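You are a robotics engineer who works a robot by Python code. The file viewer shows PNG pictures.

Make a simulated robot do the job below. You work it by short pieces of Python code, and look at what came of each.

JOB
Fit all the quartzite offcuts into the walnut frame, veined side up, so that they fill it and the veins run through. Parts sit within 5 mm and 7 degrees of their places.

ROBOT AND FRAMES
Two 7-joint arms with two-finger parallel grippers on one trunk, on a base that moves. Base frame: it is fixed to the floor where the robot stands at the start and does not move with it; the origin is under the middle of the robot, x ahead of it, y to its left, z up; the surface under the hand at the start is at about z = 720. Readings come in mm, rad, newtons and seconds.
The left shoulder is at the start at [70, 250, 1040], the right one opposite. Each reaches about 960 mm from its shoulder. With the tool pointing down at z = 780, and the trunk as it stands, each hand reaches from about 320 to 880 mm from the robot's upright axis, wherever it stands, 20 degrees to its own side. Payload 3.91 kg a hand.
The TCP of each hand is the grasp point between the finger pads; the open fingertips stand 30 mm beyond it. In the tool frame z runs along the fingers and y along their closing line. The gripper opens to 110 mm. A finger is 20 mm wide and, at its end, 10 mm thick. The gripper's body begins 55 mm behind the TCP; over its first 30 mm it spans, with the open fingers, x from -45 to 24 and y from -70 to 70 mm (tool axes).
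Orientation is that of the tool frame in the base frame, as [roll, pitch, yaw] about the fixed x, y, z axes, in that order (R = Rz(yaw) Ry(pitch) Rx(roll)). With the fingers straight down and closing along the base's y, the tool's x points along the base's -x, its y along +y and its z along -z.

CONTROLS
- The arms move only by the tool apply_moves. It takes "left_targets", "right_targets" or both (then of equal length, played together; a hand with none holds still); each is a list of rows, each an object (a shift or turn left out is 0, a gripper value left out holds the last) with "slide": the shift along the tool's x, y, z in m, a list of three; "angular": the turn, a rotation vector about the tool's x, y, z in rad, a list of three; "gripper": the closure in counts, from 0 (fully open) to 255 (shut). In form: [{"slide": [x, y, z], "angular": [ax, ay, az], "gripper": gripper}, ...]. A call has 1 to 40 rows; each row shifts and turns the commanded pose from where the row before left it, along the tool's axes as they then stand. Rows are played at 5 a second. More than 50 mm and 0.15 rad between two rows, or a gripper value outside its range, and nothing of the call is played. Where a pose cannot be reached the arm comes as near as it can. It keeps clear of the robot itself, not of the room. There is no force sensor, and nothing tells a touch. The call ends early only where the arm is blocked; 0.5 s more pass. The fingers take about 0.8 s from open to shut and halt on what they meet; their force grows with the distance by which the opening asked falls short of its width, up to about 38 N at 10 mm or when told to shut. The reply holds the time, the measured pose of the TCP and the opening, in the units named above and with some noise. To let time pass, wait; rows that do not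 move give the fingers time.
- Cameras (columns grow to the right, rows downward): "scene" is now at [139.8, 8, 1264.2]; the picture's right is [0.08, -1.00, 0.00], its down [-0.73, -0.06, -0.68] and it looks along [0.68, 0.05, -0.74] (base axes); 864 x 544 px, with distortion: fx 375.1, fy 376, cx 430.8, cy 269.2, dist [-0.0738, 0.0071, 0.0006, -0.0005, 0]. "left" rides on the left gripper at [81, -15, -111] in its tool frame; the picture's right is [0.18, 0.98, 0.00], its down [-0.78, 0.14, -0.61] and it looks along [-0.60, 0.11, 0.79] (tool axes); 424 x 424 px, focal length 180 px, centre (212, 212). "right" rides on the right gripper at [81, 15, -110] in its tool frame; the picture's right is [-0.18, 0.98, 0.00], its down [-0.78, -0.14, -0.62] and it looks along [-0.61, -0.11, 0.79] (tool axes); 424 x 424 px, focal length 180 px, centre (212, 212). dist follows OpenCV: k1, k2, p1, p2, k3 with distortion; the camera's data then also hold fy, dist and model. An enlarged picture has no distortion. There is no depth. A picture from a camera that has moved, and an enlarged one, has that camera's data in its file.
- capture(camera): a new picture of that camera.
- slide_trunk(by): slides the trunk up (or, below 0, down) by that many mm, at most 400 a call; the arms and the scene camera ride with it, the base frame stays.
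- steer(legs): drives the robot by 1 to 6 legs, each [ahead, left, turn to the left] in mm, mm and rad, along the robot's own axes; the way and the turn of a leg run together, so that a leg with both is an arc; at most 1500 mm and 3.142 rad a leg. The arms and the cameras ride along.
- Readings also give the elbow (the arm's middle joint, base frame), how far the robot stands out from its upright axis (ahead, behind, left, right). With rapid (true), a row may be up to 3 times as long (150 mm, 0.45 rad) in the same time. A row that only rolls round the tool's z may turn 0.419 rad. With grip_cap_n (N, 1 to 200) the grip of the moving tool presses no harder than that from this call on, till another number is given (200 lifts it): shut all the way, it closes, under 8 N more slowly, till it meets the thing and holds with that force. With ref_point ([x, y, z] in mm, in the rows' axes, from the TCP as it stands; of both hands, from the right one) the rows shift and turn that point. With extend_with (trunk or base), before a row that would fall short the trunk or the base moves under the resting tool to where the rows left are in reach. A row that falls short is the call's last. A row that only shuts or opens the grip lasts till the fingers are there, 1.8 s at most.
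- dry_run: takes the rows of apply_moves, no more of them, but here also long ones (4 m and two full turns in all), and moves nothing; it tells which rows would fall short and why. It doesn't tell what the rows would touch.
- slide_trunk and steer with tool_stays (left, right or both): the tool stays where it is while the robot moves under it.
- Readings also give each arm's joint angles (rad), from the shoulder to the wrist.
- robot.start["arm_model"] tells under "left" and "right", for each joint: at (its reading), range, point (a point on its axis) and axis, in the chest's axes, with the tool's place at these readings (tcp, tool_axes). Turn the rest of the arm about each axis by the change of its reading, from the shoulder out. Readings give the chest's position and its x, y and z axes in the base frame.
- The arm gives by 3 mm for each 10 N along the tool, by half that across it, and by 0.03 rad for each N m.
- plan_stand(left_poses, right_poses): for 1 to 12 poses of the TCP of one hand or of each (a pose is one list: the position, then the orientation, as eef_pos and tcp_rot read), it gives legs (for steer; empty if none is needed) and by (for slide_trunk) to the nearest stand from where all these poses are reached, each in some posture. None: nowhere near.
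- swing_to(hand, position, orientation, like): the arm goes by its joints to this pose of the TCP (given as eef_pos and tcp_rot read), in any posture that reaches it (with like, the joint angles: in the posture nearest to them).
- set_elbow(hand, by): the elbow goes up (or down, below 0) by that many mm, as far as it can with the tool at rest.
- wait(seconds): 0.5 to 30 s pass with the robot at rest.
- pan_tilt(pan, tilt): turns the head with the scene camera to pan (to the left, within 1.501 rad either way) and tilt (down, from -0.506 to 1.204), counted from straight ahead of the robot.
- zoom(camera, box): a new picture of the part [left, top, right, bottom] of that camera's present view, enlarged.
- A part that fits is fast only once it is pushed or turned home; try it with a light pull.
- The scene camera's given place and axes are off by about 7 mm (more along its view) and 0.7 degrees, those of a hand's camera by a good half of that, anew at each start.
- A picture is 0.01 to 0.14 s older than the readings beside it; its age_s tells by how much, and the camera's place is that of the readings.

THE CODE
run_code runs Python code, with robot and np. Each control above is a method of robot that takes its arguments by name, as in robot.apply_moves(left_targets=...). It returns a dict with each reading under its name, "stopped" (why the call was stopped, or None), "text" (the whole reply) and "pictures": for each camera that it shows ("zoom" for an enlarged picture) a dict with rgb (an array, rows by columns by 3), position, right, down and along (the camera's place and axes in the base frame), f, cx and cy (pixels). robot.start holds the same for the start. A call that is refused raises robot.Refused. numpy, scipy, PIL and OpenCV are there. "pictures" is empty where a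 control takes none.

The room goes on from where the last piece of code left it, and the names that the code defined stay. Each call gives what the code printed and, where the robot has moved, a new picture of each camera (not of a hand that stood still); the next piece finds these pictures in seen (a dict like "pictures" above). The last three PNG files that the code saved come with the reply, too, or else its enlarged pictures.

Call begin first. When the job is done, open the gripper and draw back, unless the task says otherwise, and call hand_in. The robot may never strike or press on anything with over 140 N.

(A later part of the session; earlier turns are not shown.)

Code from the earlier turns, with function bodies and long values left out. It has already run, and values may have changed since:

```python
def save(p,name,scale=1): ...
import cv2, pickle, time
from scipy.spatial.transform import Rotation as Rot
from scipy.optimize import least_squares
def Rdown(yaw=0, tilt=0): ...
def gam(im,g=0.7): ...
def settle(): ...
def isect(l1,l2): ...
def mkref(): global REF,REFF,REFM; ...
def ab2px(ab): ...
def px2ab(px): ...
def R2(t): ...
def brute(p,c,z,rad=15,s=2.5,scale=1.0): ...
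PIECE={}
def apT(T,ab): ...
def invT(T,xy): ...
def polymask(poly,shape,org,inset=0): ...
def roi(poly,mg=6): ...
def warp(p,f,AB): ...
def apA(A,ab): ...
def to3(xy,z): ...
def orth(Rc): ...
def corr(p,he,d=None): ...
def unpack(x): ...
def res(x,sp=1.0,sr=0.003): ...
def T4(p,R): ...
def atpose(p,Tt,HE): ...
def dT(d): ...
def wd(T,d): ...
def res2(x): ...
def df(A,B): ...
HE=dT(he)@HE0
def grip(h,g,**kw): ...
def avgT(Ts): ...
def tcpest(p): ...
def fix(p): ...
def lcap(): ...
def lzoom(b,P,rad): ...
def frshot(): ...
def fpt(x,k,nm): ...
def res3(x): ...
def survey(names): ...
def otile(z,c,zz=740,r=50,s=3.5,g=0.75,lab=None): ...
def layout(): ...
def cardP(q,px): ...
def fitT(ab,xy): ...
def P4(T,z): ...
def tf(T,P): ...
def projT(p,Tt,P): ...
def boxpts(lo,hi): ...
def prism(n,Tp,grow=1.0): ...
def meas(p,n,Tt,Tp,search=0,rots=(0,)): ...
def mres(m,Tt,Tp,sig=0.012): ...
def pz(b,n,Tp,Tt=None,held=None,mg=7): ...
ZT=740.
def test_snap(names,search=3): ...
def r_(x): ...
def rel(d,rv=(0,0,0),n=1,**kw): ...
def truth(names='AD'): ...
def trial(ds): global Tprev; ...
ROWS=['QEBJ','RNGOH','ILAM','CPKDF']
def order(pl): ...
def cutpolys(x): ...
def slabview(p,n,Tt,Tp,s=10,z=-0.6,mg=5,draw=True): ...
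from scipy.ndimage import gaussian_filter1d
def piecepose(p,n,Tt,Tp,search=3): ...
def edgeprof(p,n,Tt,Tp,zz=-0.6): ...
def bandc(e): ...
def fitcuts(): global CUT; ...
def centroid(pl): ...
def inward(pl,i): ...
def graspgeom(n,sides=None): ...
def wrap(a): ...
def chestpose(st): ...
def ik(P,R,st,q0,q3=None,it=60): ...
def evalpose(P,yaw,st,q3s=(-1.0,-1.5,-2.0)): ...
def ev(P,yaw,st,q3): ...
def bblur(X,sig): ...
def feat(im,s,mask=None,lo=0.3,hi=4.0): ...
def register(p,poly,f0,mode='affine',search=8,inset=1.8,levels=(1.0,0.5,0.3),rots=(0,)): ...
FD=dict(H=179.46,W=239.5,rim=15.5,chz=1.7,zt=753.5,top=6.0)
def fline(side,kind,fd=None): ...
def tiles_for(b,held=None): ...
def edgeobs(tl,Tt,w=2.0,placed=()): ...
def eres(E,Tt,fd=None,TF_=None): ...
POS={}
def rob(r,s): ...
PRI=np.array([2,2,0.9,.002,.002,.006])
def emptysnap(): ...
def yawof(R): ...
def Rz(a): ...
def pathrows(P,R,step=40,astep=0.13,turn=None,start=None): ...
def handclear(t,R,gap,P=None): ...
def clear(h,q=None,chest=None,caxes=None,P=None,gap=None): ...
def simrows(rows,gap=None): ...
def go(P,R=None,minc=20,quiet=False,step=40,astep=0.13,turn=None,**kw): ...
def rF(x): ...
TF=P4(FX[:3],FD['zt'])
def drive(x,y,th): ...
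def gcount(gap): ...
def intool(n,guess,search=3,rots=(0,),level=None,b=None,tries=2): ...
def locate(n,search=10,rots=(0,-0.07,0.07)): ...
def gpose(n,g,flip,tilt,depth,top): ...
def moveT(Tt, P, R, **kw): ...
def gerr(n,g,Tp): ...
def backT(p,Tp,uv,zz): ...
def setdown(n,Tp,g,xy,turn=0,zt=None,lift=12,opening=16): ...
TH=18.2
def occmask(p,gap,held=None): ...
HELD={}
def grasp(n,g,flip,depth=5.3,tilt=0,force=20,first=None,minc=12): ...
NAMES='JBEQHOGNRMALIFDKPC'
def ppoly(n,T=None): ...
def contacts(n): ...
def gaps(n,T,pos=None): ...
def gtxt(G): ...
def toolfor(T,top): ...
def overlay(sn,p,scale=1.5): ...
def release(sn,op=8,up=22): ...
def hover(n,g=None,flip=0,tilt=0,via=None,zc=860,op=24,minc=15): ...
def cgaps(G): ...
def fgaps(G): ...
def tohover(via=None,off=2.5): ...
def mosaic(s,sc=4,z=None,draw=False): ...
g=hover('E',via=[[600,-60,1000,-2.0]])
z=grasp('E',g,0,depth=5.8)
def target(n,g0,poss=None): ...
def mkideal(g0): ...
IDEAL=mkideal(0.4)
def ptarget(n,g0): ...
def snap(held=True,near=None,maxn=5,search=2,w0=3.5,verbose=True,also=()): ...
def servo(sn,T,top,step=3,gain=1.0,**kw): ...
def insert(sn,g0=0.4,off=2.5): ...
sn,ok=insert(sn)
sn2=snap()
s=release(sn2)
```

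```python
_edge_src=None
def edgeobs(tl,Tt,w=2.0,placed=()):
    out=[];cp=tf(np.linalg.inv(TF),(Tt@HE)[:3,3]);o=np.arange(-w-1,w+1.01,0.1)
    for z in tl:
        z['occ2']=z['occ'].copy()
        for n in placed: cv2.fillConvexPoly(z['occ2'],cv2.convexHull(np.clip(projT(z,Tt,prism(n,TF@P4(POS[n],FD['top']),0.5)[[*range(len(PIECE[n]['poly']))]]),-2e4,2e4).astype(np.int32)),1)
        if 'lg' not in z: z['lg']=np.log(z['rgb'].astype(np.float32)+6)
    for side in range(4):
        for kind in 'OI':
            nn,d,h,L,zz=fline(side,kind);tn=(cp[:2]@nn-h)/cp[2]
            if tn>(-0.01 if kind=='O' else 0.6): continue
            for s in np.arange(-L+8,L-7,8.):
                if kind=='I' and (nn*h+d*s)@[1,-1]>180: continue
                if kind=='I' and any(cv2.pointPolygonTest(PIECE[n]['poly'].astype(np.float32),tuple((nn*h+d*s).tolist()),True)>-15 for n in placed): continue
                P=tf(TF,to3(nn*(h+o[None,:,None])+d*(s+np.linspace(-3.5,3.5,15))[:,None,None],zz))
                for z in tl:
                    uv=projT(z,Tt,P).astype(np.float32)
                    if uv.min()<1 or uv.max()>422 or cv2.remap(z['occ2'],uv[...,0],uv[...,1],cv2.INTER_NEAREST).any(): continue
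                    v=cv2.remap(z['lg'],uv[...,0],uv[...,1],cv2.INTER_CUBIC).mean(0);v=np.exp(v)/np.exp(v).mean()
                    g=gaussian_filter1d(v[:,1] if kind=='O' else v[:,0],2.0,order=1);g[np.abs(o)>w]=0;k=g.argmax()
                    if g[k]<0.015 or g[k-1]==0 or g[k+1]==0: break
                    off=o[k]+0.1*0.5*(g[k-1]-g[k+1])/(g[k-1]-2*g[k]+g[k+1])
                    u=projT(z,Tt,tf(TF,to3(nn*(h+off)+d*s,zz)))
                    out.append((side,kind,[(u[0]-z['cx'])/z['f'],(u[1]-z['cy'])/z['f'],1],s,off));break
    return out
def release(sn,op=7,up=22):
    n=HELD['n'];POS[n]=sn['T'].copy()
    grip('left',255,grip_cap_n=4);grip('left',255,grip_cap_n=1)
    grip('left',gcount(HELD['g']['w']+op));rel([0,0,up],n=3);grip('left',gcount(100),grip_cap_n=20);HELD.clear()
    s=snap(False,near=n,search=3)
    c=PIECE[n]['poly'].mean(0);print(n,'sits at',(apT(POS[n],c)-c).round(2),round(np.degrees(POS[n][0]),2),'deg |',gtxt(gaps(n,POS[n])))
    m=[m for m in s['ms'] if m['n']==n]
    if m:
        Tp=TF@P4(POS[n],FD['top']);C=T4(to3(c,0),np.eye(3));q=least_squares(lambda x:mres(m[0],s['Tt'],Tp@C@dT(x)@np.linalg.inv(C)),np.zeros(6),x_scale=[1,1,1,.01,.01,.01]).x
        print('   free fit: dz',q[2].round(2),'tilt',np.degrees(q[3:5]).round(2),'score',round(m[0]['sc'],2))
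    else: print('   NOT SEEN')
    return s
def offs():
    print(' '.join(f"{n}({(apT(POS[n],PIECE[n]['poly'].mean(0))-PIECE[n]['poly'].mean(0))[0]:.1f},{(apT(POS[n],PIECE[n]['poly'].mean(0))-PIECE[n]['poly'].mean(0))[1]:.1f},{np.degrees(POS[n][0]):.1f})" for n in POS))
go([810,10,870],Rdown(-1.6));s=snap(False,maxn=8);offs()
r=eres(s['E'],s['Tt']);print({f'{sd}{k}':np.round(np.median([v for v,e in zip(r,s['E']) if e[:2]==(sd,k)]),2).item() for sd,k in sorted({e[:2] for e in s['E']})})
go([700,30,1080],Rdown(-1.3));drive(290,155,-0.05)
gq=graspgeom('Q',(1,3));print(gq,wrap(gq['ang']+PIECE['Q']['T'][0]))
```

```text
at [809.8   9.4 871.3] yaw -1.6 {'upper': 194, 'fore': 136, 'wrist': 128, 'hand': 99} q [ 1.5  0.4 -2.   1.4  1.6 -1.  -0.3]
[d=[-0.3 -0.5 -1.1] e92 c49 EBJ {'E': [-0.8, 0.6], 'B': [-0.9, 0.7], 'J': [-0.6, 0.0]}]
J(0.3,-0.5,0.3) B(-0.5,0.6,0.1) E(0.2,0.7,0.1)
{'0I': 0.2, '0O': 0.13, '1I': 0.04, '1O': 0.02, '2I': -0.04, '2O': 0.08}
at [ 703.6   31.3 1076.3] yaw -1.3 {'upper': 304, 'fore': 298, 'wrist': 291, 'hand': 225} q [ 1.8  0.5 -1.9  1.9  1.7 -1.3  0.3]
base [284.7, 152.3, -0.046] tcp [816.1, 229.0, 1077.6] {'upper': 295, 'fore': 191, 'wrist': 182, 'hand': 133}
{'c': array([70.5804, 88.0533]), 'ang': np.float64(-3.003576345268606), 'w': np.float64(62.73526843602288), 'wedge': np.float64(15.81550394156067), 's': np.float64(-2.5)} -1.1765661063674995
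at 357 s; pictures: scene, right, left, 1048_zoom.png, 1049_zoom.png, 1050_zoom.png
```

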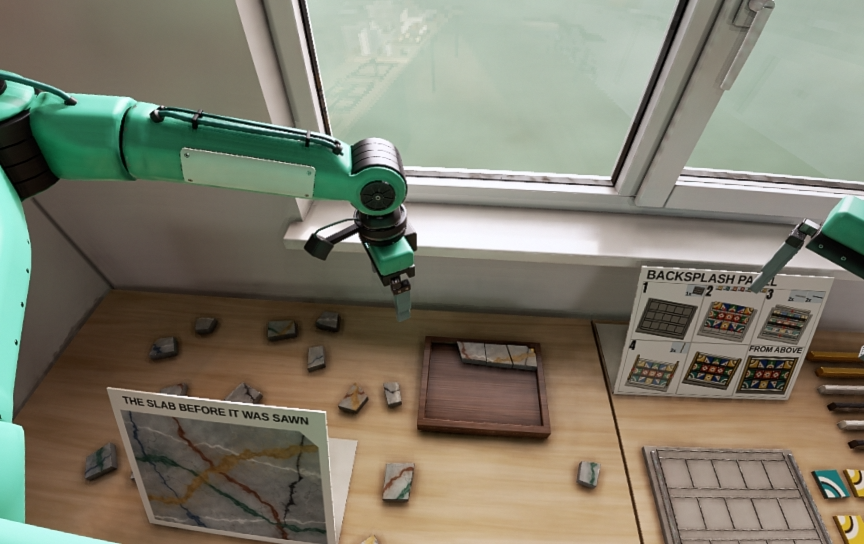

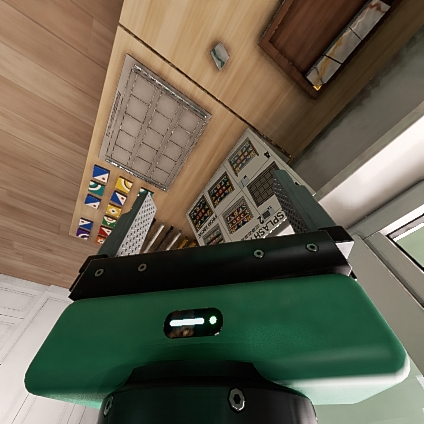

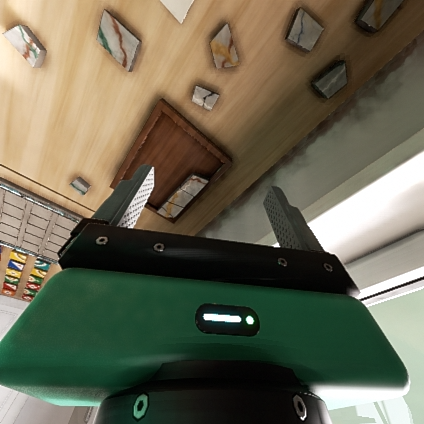

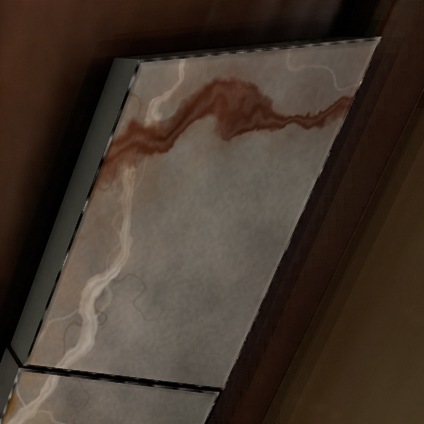

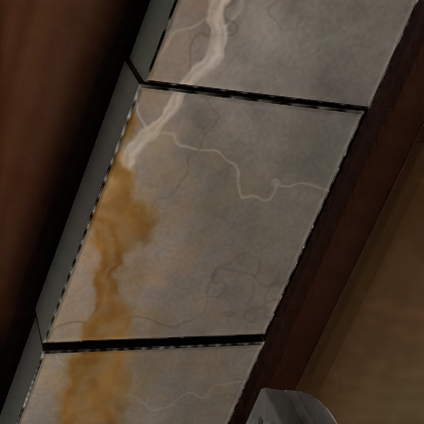

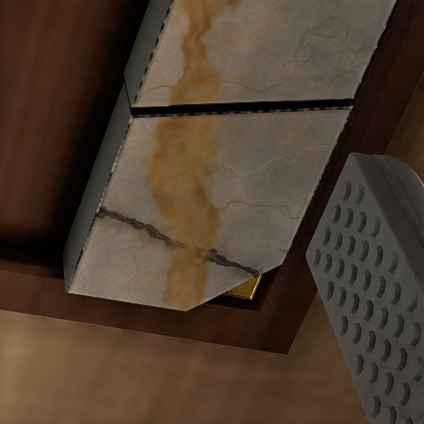

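```python
grip('left',gcount(gq['w']+26))
P,R=gpose('Q',gq,0,-0.35,-22,ZT);print(P,R[:,2])
go([760,500,1100],Rdown(-1.18));go([640,800,1090],R);go([600,800,900],R);go(P+[0,10,10],R);go(P,R,minc=15)
first=locate('Q');print(gerr('Q',gq,first[1]));save(gam(first[3]['rgb']),'a.png',1.2)
```

```text
[605.3615 745.1696 790.1812] [ 0.1317 -0.3166 -0.9394]
at [ 761.6  501.5 1096.7] yaw -1.18 {'upper': 269, 'fore': 262, 'wrist': 199, 'hand': 101} q [ 2.   1.3 -2.1  2.2  1.6 -1.4 -0.3]
at [ 640.   799.9 1091. ] yaw -1.18 {'upper': 130, 'fore': 143, 'wrist': 217, 'hand': 134} q [ 2.   2.  -1.9  1.8  1.7 -1.6 -1.3]
at [598.5 795.6 898.7] yaw -1.17 {'upper': 103, 'fore': 72, 'wrist': 128, 'hand': 87} q [ 2.1  2.1 -2.4  1.7  1.7 -1.2 -1.5]
at [606.8 757.8 799.8] yaw -1.17 {'upper': 191, 'fore': 104, 'wrist': 74, 'hand': 42} q [ 1.6  1.6 -2.6  1.6  2.2 -0.6 -1.7]
at [603.8 744.8 792.3] yaw -1.18 {'upper': 192, 'fore': 94, 'wrist': 60, 'hand': 29} q [ 1.6  1.6 -2.6  1.6  2.2 -0.5 -1.7]
Q score 0.98 at [610.2 735.4 740.1] moved [-0.5  1.1]
centre [8.9 1.1] depth -22.2 turn -0.4 tilt [-19.46   0.11]
at 368 s; pictures: scene, left, a.png
```

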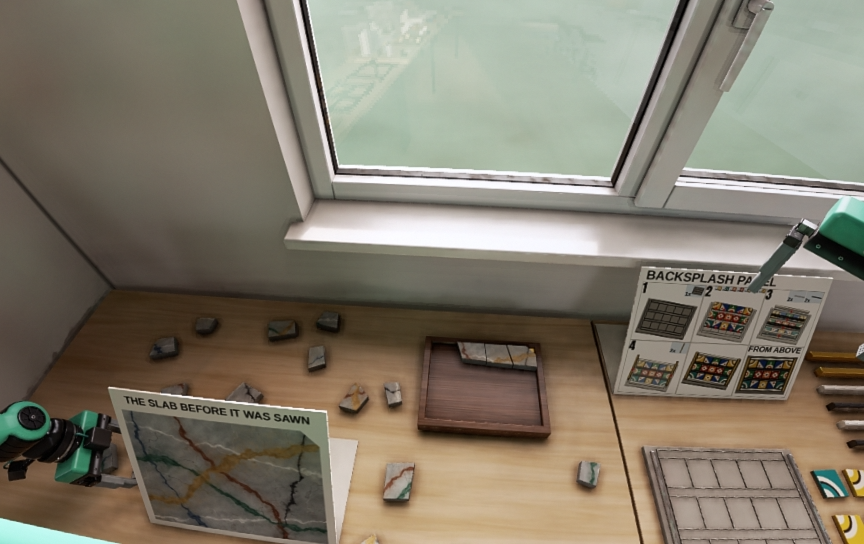

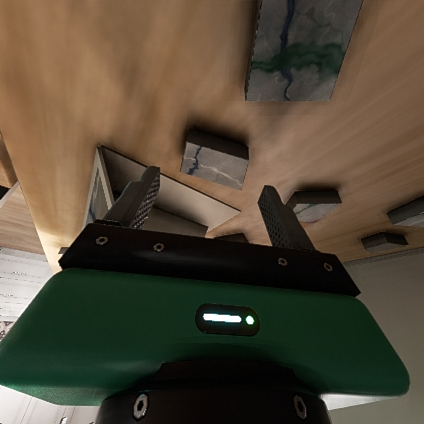

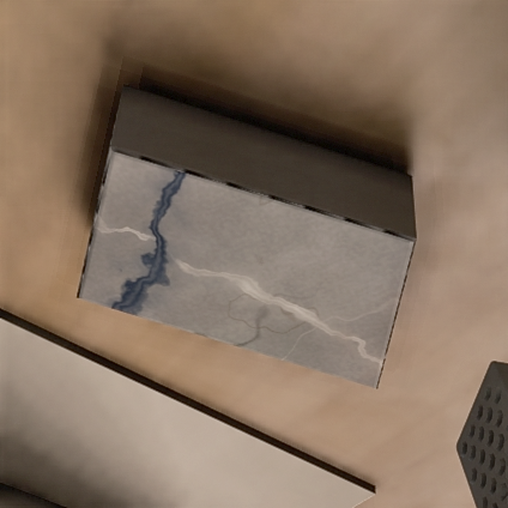

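```python
z=grasp('Q',gq,0,depth=9.5,tilt=-0.35,first=first);save(gam(z['rgb']),'a.png',1.2)
```

```text
Q score 0.98 at [610.6 734.7 740.9] moved [ 0.4 -0.7]
   centre [-2.7  0.4] depth 8.2 turn -0.0 tilt [-19.67   0.28]
Q score 0.98 at [611.  734.8 739.8] moved [0.4 0.1]
   centre [-3.5 -0.2] depth 9.6 turn -0.0 tilt [-19.68   0.29]
Q score 0.98 at [610.9 735.4 739.7] moved [-0.1  0.6]
   centre [-3.2  1.2] depth 8.4 turn -0.1 tilt [-20.13   0.02]
Q score 0.98 at [610.9 734.3 740.2] moved [ 0.  -1.1]
   centre [-3.5 -1.2] depth 9.7 turn -0.0 tilt [-19.51  -0.3 ]
shut 64.3 of 62.7 0.98 centre [-3.5 -0. ] depth 9.6 turn -0.2 tilt [-19.63  -0.19]
lifted 0.98 centre [-3.5 -0. ] depth 9.6 turn -0.2 tilt [-19.67  -0.18]
at 376 s; pictures: scene, left, a.png
```

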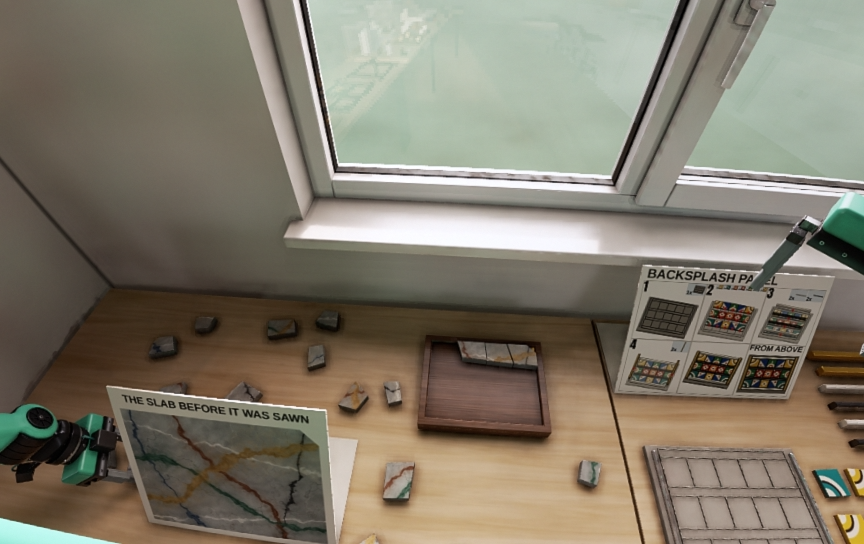

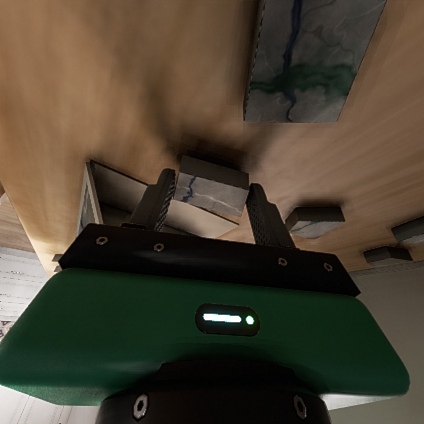

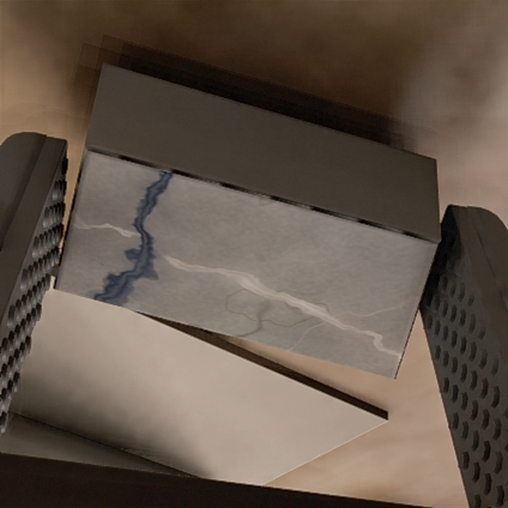

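```python
go([605,800,860],step=25);go([800,800,900],step=30);go([850,600,920],step=30);go([850,330,870],Rdown(-1.6,-0.35),step=30)
Tp,sc,z=intool('Q',HELD['Tp'],3);print(sc,gerr('Q',gq,Tp))
go([858,300,820],step=25)
setdown('Q',Tp,gq,(858,288));HELD.clear()
rel([0,0,25])
g=graspgeom('Q');print(wrap(g['ang']+PIECE['Q']['T'][0]))
g=hover('Q',zc=830);z=grasp('Q',g,0,depth=5.8);save(gam(z['rgb']),'a.png',1.2)
```

```text
at [604.1 801.5 859.5] yaw -1.18 {'upper': 210, 'fore': 113, 'wrist': 124, 'hand': 91} q [ 1.5  1.8 -2.3  1.6  2.1 -0.8 -1.7]
at [800.8 799.2 903. ] yaw -1.18 {'upper': 208, 'fore': 181, 'wrist': 162, 'hand': 114} q [ 1.5  1.4 -2.1  1.2  2.2 -0.9 -1.6]
at [849.5 601.8 919.5] yaw -1.18 {'upper': 234, 'fore': 136, 'wrist': 138, 'hand': 104} q [ 1.5  1.3 -2.1  1.6  1.9 -0.8 -1. ]
at [851.4 329.8 868.3] yaw -1.6 {'upper': 202, 'fore': 108, 'wrist': 103, 'hand': 73} q [ 1.5  0.8 -2.1  1.7  1.7 -0.7 -0.7]
0.9666544198989868 centre [-3.5 -0. ] depth 9.6 turn -0.2 tilt [-19.59  -0.16]
at [858.7 297.8 820.4] yaw -1.59 {'upper': 175, 'fore': 86, 'wrist': 80, 'hand': 65} q [ 1.4  0.6 -2.1  1.6  1.7 -0.6 -0.7]
at [857.4 297.7 768.1] yaw -1.6 {'upper': 139, 'fore': 84, 'wrist': 81, 'hand': 81} q [ 1.3  0.6 -2.1  1.5  1.7 -0.6 -0.8]
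-0.1880960179963953
at [857.6 287.9 791.2] yaw -0.18 {'upper': 155, 'fore': 84, 'wrist': 76, 'hand': 84} q [ 1.3  0.5 -2.1  1.5  1.3 -1.   1. ]
Q score 0.98 at [858.4 286.3 740.5] moved [-0.3  0.1]
Q score 0.96 at [859.1 286.  740. ] moved [ 0.7 -0.2]
   centre [-0.4 -0.5] depth 5.7 turn 0.2 tilt [0.26 0.24]
shut 40.2 of 40.1 0.95 centre [-0.2  0. ] depth 5.6 turn -0.4 tilt [0.56 0.55]
lifted 0.96 centre [-0.2  0.1] depth 5.5 turn -0.4 tilt [0.65 0.55]
at 403 s; pictures: scene, left, a.png
```

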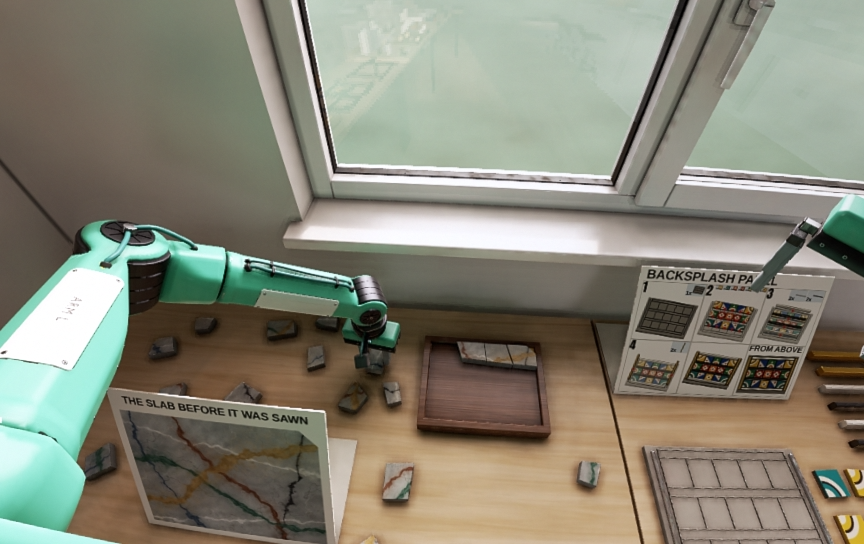

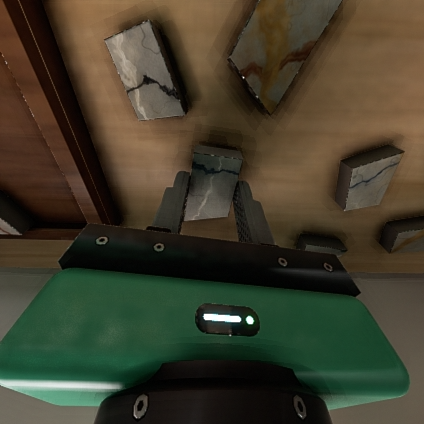

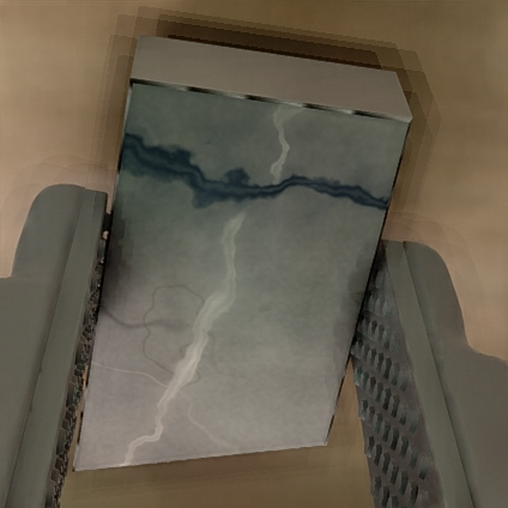

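```python
IDEAL=mkideal(0.25)
rel([0,0,60],n=3)
sn=tohover(via=[[840,200,850,-1.0]]);sn,ok=insert(sn,g0=0.3);print(ok)
save(overlay(sn,sn['zh'],2),'a.png')
```

```text
at [879.1 133.6 835.8] yaw -1.65 {'upper': 178, 'fore': 65, 'wrist': 58, 'hand': 36} q [ 1.4  0.2 -2.   1.3  1.5 -1.  -0.4]
Q [-1.39  2.89] -0.13deg top 34.5 tip 28.5 tilt [0.1 0.4] dep 5.7 | wallF:2.34/2.47 E:3.22/3.41 wallL:-2.00/-1.91 [d=[0.5 0.4 0.7] e46 c21 E {'E': [1.0, -0.0]}]
Q [-1.05  2.11] -0.26deg top 20.2 tip 14.3 tilt [0.2 0.3] dep 5.6 | wallF:1.93/2.19 E:2.36/2.65 wallL:-1.26/-1.09 [d=[ 0.7 -0.5  0.1] e39 c7  {}]
Q [ 0.38 -0.77] -0.22deg top 20.0 tip 14.1 tilt [0.2 0.3] dep 5.7 | wallF:0.53/0.75 E:-0.80/-0.54 wallL:1.64/1.79 [d=[1.3 0.  0.1] e40 c7  {}]
Q [ 1.25 -1.68] -0.26deg top 21.1 tip 15.1 tilt [0.2 0.3] dep 5.8 | wallF:-0.37/-0.10 E:-1.93/-1.63 wallL:2.54/2.71 [d=[1.  0.6 0.1] e41 c6  {}]
Q [ 0.15 -0.75] -0.22deg top 10.8 tip 5.0 tilt [0.2 0.4] dep 5.5 | wallF:0.75/0.98 E:-0.72/-0.46 wallL:1.62/1.77 [d=[ 0.4 -0.3 -0.2] e36 c5  {}]
Q [ 0.06 -1.52] -0.19deg top 10.6 tip 4.6 tilt [0.1 0.3] dep 5.8 | wallF:0.86/1.06 E:-0.34/-0.23 wallL:2.40/2.53 [d=[0.4 0.1 0.2] e34 c17 E {'E': [0.3, -1.0]}]
Q [ 1.08 -1.45] -0.27deg top 11.0 tip 5.1 tilt [0.3 0.5] dep 5.6 | wallF:-0.20/0.07 E:-0.57/-0.40 wallL:2.31/2.49 [d=[ 0.6 -0.5  0.3] e34 c4  {}]
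   lag [0.  0.7 0.9]
True
at 419 s; pictures: scene, left, a.png
```

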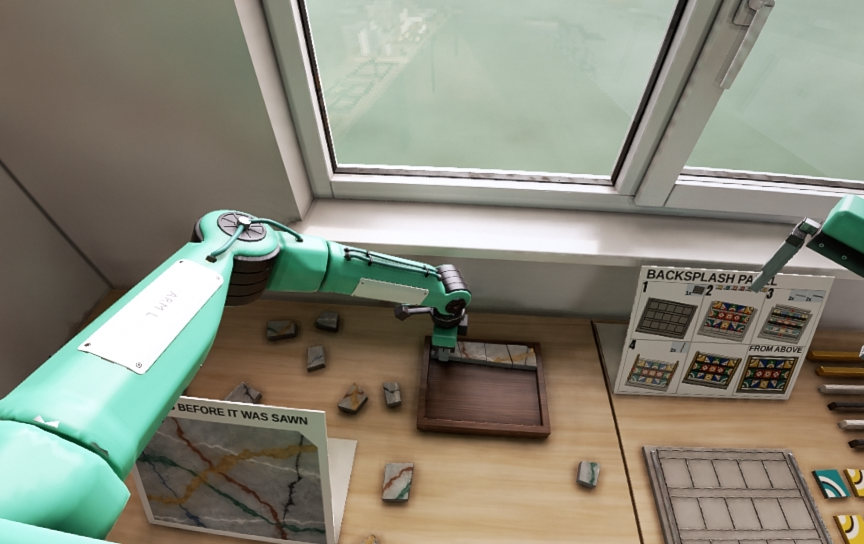

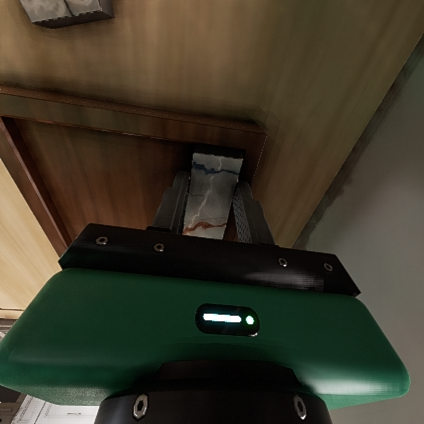

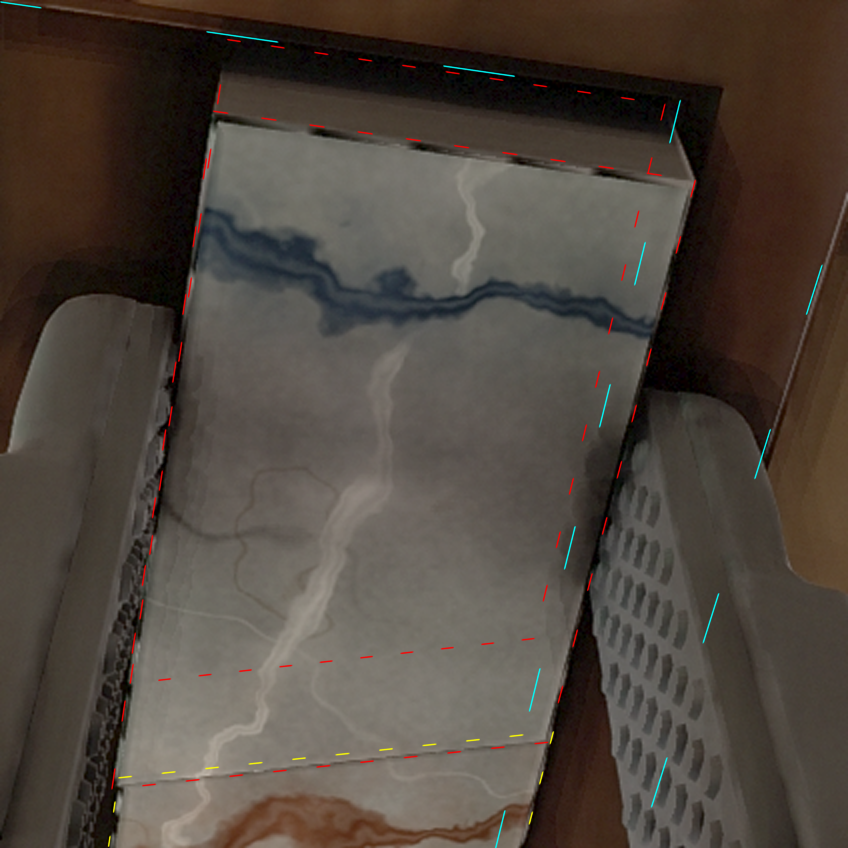

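```python
save(overlay(sn,sn['tl'][0],2),'b.png')
s=release(sn);OV=[s]
for P,y in(([860,40,860],-1.6),([850,50,870],0.0),([840,60,870],1.2),([780,20,850],-1.6)):
    go(P,Rdown(y),quiet=True);s=snap(False,maxn=8);offs();OV.append(s)
    r=eres(s['E'],s['Tt']);print({f'{sd}{k}':np.round(np.median([v for v,e in zip(r,s['E']) if e[:2]==(sd,k)]),2).item() for sd,k in sorted({e[:2] for e in s['E']})})
save(mosaic(OV[2]),'a.png')
```

```text
[d=[-0.   0.1  0.9] e55 c27 QE {'Q': [-0.2, 0.9], 'E': [0.1, -0.2]}]
Q sits at [ 0.91 -0.59] -0.15 deg | wallF:0.03/0.19 E:0.60/0.58 wallL:1.48/1.58
   free fit: dz -0.32 tilt [-0.25  0.07] score 0.97
[d=[0.4 0.2 0.5] e82 c50 EBQJ {'B': [0.9, -0.5], 'Q': [-0.1, 0.3], 'J': [0.7, 0.0]}]
J(1.0,-0.5,0.2) B(0.3,0.1,-0.2) E(1.4,-0.3,-0.2) Q(0.8,-0.3,-0.2)
{'0O': -0.01, '1I': 0.11, '1O': 0.19, '2I': -0.33, '2O': 0.01}
[d=[ 0.2  0.5 -0. ] e99 c70 EBQJ {'E': [-1.0, -0.2], 'B': [-0.9, -0.1], 'Q': [-1.0, -0.4], 'J': [-0.8, -0.0]}]
J(0.1,-0.5,0.3) B(-0.6,0.0,-0.2) E(0.4,-0.6,-0.2) Q(-0.2,-0.7,-0.1)
{'0O': 0.17, '1I': -0.03, '1O': 0.03, '2I': 0.02, '2O': 0.07, '3I': -0.02, '3O': 0.28}
[d=[-0.5  0.4  0.1] e103 c57 EBQJ {'J': [0.1, -0.2]}]
J(0.2,-0.7,0.3) B(-0.5,-0.1,-0.2) E(0.4,-0.6,-0.1) Q(-0.3,-0.8,-0.1)
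{'0O': -0.04, '2I': -0.09, '2O': 0.09, '3I': -0.03, '3O': 0.45}
[d=[ 0.4 -0.5 -0.1] e90 c27 EBQJ {'J': [-0.1, 0.2]}]
J(0.1,-0.5,0.3) B(-0.5,-0.1,-0.3) E(0.4,-0.6,-0.2) Q(-0.3,-0.8,-0.1)
{'0O': 0.12, '1I': -0.06, '1O': 0.07, '2I': 0.03, '2O': 0.08}
at 439 s; pictures: scene, left, b.png, a.png
```

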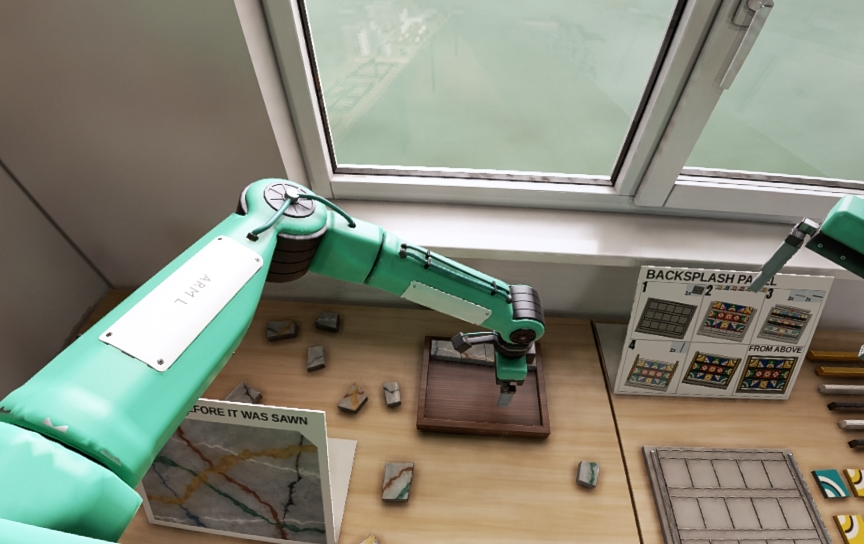

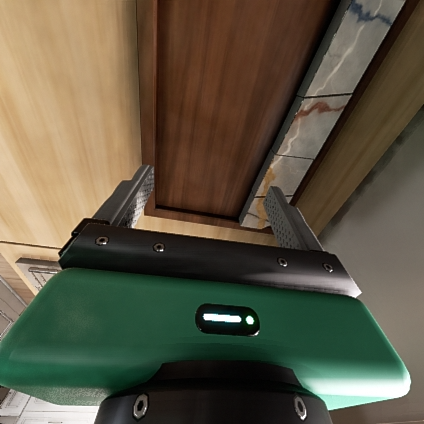

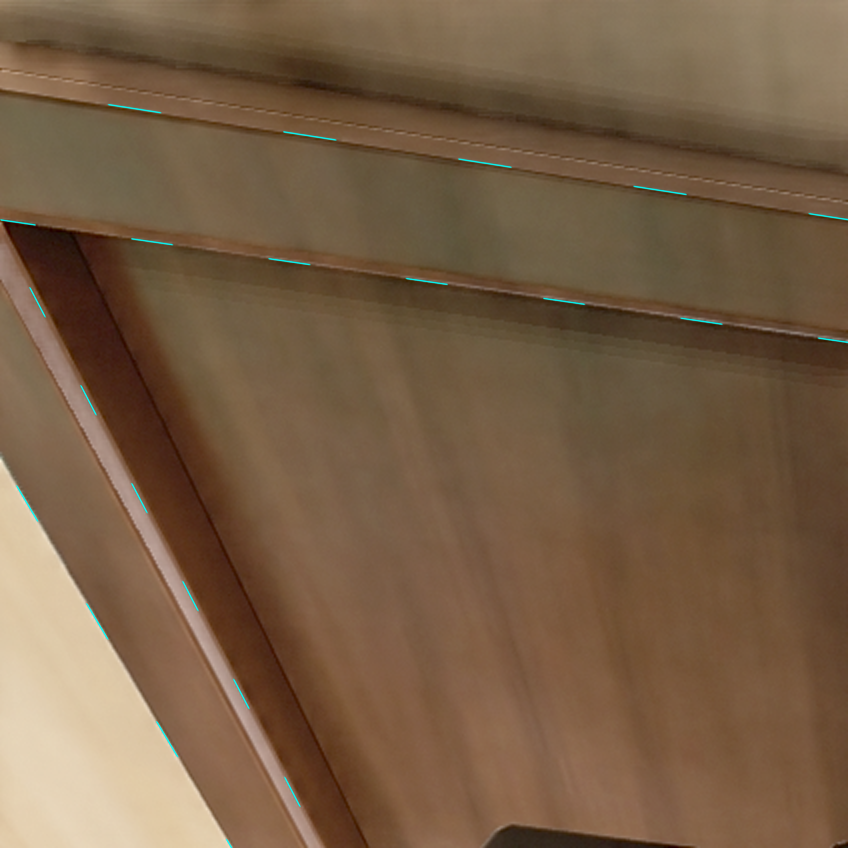

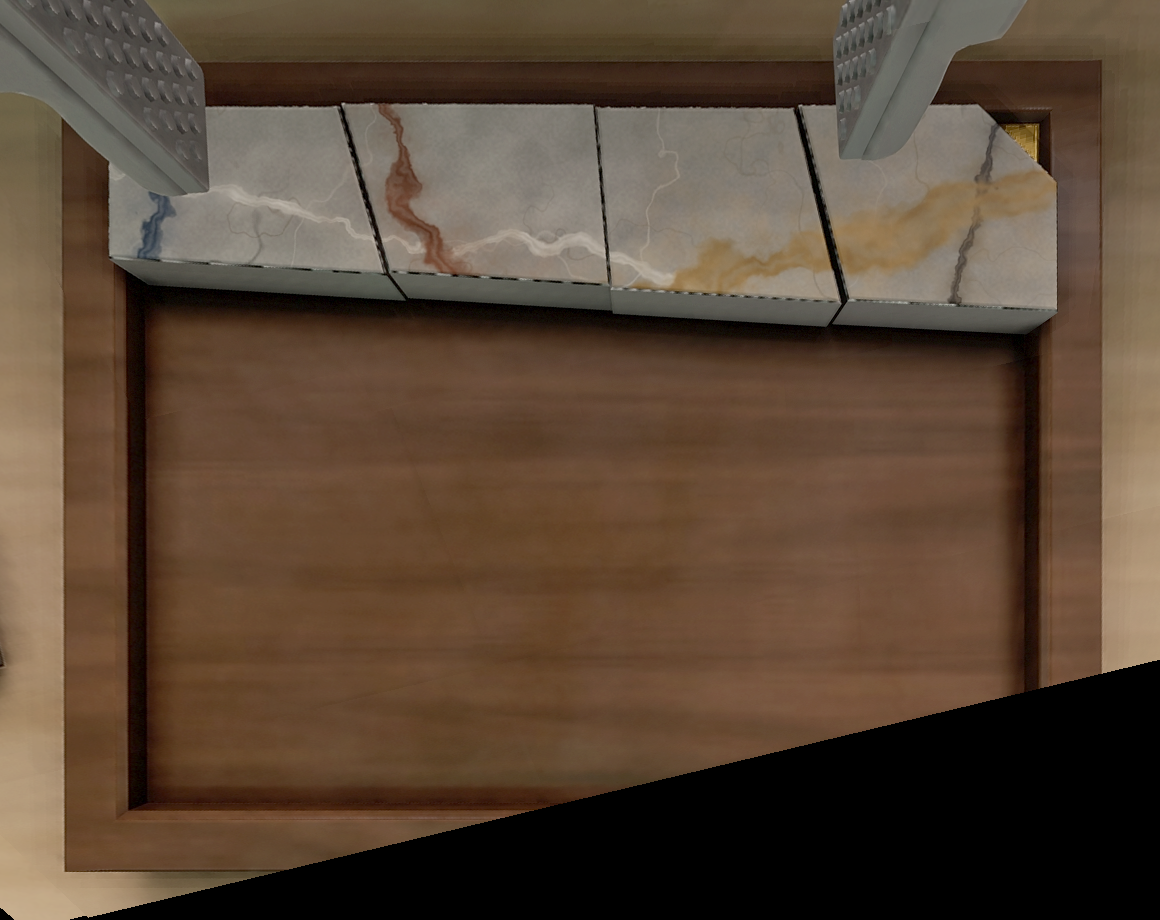

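```python
def joint(OV,names,skip=lambda e,i:False):
    def mkp(n,d):
        c=PIECE[n]['poly'].mean(0);return np.array([d[0],*(c+d[1:]-R2(d[0])@c)])
    N=len(names);Es=[[e for e in s['E'] if not skip(e,i)] for i,s in enumerate(OV)]
    def r(x):
        fd=dict(H=x[0],W=x[1],rim=x[2],chz=x[3]);o=[]
        for i,s in enumerate(OV):
            d=x[5+3*N+6*i:11+3*N+6*i];T=wd(s['b']['Tt'],d);o+=[rob(eres(Es[i],T,fd),0.15)*0.5,d/[1,1,.8,.002,.002,.003]]
            for m in s['ms']:
                k=names.index(m['n']);o.append(rob(mres(m,T,TF@P4(mkp(m['n'],x[5+3*k:8+3*k]),x[4]),0.02),1))
        return np.concatenate(o)
    x0=np.concatenate([[FD[k] for k in('H','W','rim','chz','top')]]+[[POS[n][0],*(apT(POS[n],PIECE[n]['poly'].mean(0))-PIECE[n]['poly'].mean(0))] for n in names]+[s['x'] for s in OV])
    s_=least_squares(r,x0,x_scale='jac');x=s_.x;sd=np.sqrt(np.diag(np.linalg.inv(s_.jac.T@s_.jac)))
    print('H W rim chz top',x[:5].round(2),sd[:5].round(2),'cost',round(2*s_.cost));print({n:x[6+3*k:8+3*k].round(2).tolist() for k,n in enumerate(names)})
    for i,s in enumerate(OV):
        d=x[5+3*N+6*i:11+3*N+6*i];rr=eres(s['E'],wd(s['b']['Tt'],d),dict(H=x[0],W=x[1],rim=x[2],chz=x[3]))
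        print(d[:3].round(1),(d[3:]*1e3).round(1),{f'{sd}{k}':np.round(np.median([v for v,e in zip(rr,s['E']) if e[:2]==(sd,k)]),2).item() for sd,k in sorted({e[:2] for e in s['E']})})
    return x
x=joint(OV,'JBEQ')
s=OV[1];Tt=s['Tt'];ims=[]
for s in OV[:5]:
    u,v=np.meshgrid(np.arange(1200),np.arange(150));P=tf(TF,to3(np.stack([112-v/12,90-u/12],-1),0));out=np.zeros(u.shape+(3,),np.uint8)
    for p in s['tl']:
        m=projT(p,s['Tt'],P).astype(np.float32);ok=(m.min(-1)>2)&(m.max(-1)<421);out[ok]=cv2.remap(p['rgb'],m[...,0],m[...,1],cv2.INTER_CUBIC)[ok]
    out=gam(out,0.5);out[int(round((112-FD['H']/2-FD['rim'])*12)),::10]=0,255,255;ims.append(out)
save(np.vstack(ims),'a.png')
```

```text
H W rim chz top [180.17 240.25  15.73   1.5    9.46] [0.13 0.15 0.1  0.16 0.14] cost 176
{'J': [0.44, -0.89], 'B': [-0.21, -0.23], 'E': [0.8, -0.66], 'Q': [0.17, -0.71]}
[-0.8  0.1  0.4] [ 0.8 -2.2 -0.4] {'0O': -0.8, '2I': 0.57, '2O': 0.01, '3I': 0.0}
[-0.3 -0.  -0.3] [-1.6 -1.1  1.5] {'0O': -0.78, '1I': 0.09, '1O': -0.15, '2I': -0.07, '2O': 0.02}
[ 0.7  0.3 -0.2] [-0.3 -0.7  1.4] {'0O': 0.12, '1I': 0.14, '1O': 0.03, '2I': 0.03, '2O': -0.0, '3I': -0.08, '3O': 0.01}
[ 0.3  0.1 -0.2] [-0.2  1.   0.2] {'0O': 0.18, '2I': -0.04, '2O': 0.0, '3I': -0.07, '3O': 0.07}
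[ 0.8 -0.3 -0.1] [-0.2 -0.7 -0.6] {'0O': -0.0, '1I': 0.03, '1O': -0.11, '2I': 0.01, '2O': -0.0}
at 439 s; pictures: a.png
```

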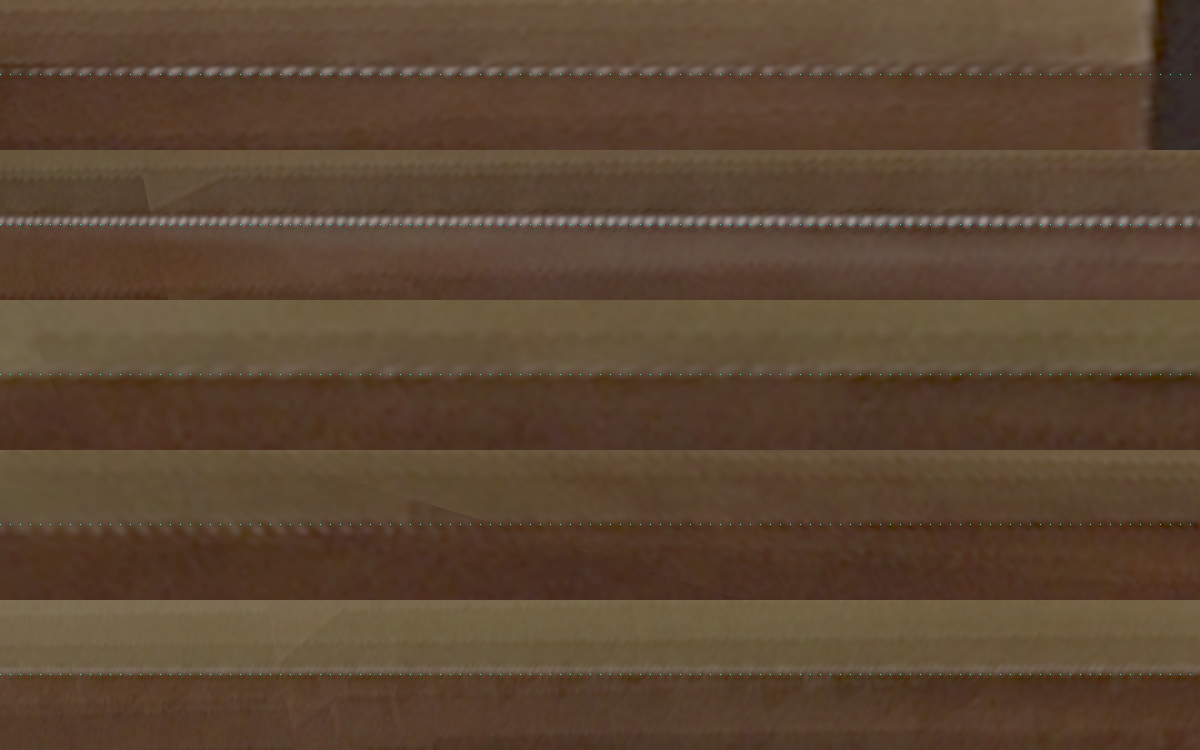

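```python
def adopt(x,names):
    for k,n in enumerate(names):
        c=PIECE[n]['poly'].mean(0);d=x[5+3*k:8+3*k];POS[n]=np.array([d[0],*(c+d[1:]-R2(d[0])@c)])
FD.update(H=180.17,W=240.25,rim=15.73,chz=1.5,top=9.6);adopt(x,'JBEQ');IDEAL=mkideal(0.25)
_eo=edgeobs
def edgeobs(tl,Tt,w=2.0,placed=()):
    cp=tf(np.linalg.inv(TF),(Tt@HE)[:3,3]);tn=(cp[0]-FD['H']/2-FD['rim'])/cp[2]
    return [e for e in _eo(tl,Tt,w,placed) if not(e[:2]==(0,'O') and tn>-0.36)]
g=hover('H',via=[[800,150,870,-2.88]],zc=850);z=grasp('H',g,0,depth=5.5)
rel([0,0,60],n=3)
sn=tohover(via=[[810,120,850,-2.0]]);sn,ok=insert(sn,g0=0.3);print(ok)
save(overlay(sn,sn['zh'],2),'a.png')
```

```text
at [776.8 244.1 792. ] yaw -2.88 {'upper': 167, 'fore': 83, 'wrist': 89, 'hand': 90} q [ 1.4  0.4 -2.2  1.7  1.2 -0.9 -1.4]
H score 0.97 at [779.8 244.7 740.5] moved [-0.2 -0.5]
H score 0.97 at [780.1 244.  739.8] moved [ 0.3 -0.7]
   centre [ 0.3 -1.3] depth 5.4 turn -0.0 tilt [-0.03  0.01]
H score 0.97 at [780.7 245.  740.4] moved [0.6 1. ]
   centre [-0.  1.] depth 6.0 turn -0.0 tilt [-0.16  0.44]
H score 0.97 at [780.2 244.6 740. ] moved [-0.5 -0.4]
   centre [-0.4  0.2] depth 4.5 turn -0.0 tilt [-0.09 -0.11]
H score 0.97 at [779.7 244.4 740.3] moved [-0.5 -0.3]
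   centre [0.8 0.5] depth 5.3 turn -0.0 tilt [-0.23  0.26]
shut 32.3 of 32.1 0.95 centre [ 0.5 -0. ] depth 6.4 turn -0.1 tilt [-0.12  0.25]
lifted 0.95 centre [0.4 0. ] depth 6.3 turn -0.2 tilt [-0.03  0.31]
at [821.3 -50.6 831.5] yaw -1.63 {'upper': 125, 'fore': 109, 'wrist': 101, 'hand': 85} q [ 1.2 -0.2 -1.9  1.   1.4 -1.2 -0.3]
H [1.16 4.74] 0.38deg top 33.0 tip 26.1 tilt [-0.2 -0.2] dep 6.6 | J:0.03/-0.06 wallR:5.85/5.65 [d=[-0.2  0.6 -0.4] e66 c19 JBE {}]
H [-1.53  1.89] 0.45deg top 32.1 tip 25.2 tilt [-0.4 -0.3] dep 6.7 | J:2.56/2.40 wallR:3.01/2.77 [d=[-0.2  1.4 -0.5] e65 c17 JBE {}]
H [-1.25  1.41] 0.03deg top 18.9 tip 11.9 tilt [-0.5 -0.5] dep 6.8 | J:2.05/2.20 wallR:2.42/2.40 [d=[-0.3  0.8 -0.5] e64 c16 JBE {}]
H [-0.15 -0.09] -0.05deg top 17.9 tip 11.0 tilt [-0.3  0. ] dep 6.6 | J:0.82/1.04 wallR:0.90/0.93 [d=[ 0.6 -0.  -0.5] e63 c16 JBE {}]
H [0.79 0.02] 0.07deg top 18.6 tip 11.6 tilt [-0.3 -0.1] dep 6.7 | J:-0.03/0.08 wallR:1.04/1.00 [d=[-0.3  0.2 -0.6] e63 c21 JBE {}]
H [ 0.64 -1.15] 0.03deg top 18.0 tip 11.1 tilt [0.2 0.1] dep 6.7 | J:0.10/0.20 wallR:-0.14/-0.15 [d=[ 0.3  0.9 -0.4] e63 c17 JBE {}]
   lag [-0.1 -0.2 -0.2]
True
at 467 s; pictures: scene, left, a.png
```

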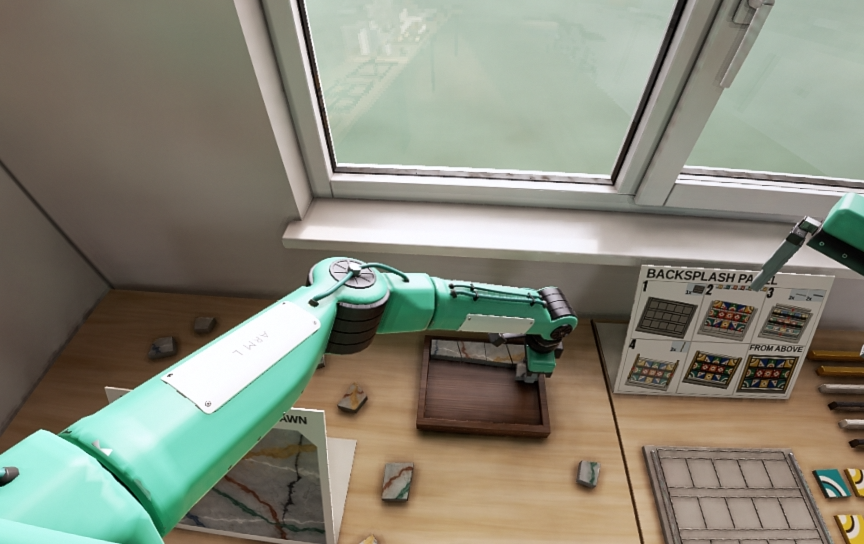

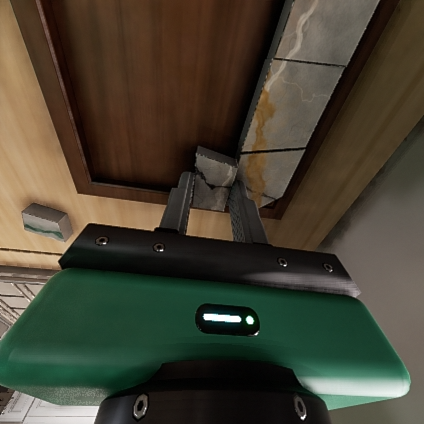

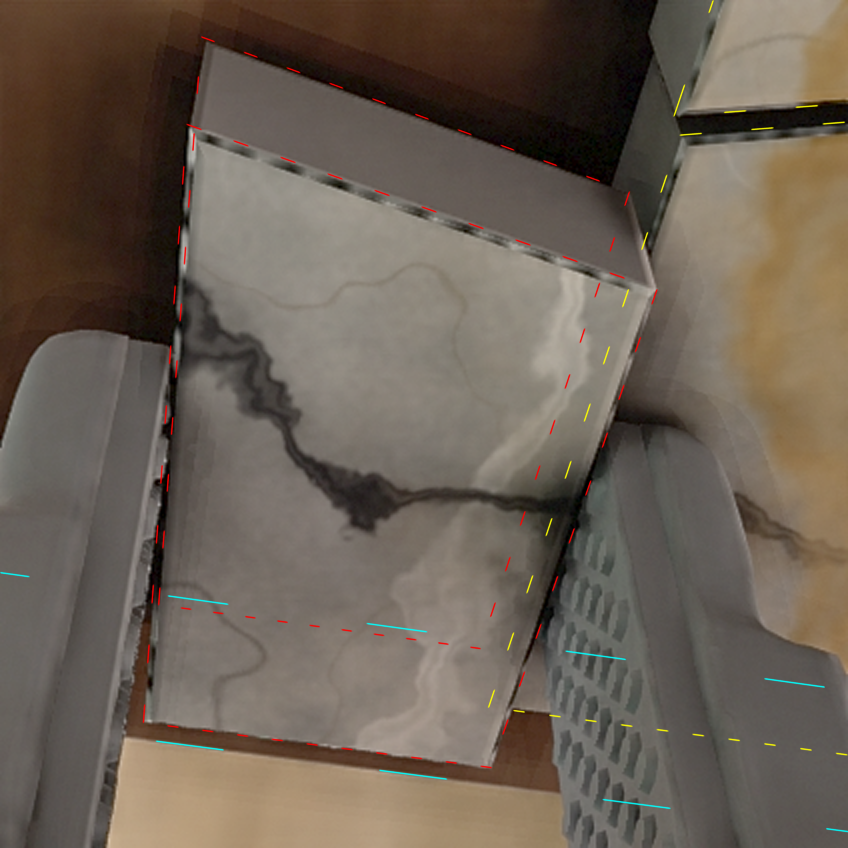

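```python
for k in range(3):
    sn=servo(sn,ptarget('H',0.45),17.6,step=1,gain=0.8)
    if min(v.min() for m,i,v,nn in sn['G'] if m=='wallR')>0.2: break
s=release(sn);save(mosaic(s),'a.png')
```

```text
H [ 0.77 -0.97] 0.11deg top 17.8 tip 10.8 tilt [-0.3 -0. ] dep 6.8 | J:0.02/0.05 wallR:0.06/0.01 [d=[ 0.3  0.9 -0.4] e63 c17 JBE {}]
H [ 0.52 -0.15] 0.05deg top 17.2 tip 10.3 tilt [0.1 0.2] dep 6.6 | J:0.29/0.38 wallR:0.87/0.84 [d=[ 0.5  0.8 -1.3] e63 c19 JBE {}]
[d=[ 0.2 -0.3 -0.4] e64 c20 HJBE {'H': [-0.1, -0.7]}]
H sits at [ 0.37 -0.81] -0.05 deg | J:0.41/0.61 wallR:0.18/0.21
   free fit: dz 0.23 tilt [ 0.16 -0.16] score 0.97
at 474 s; pictures: scene, left, a.png
```

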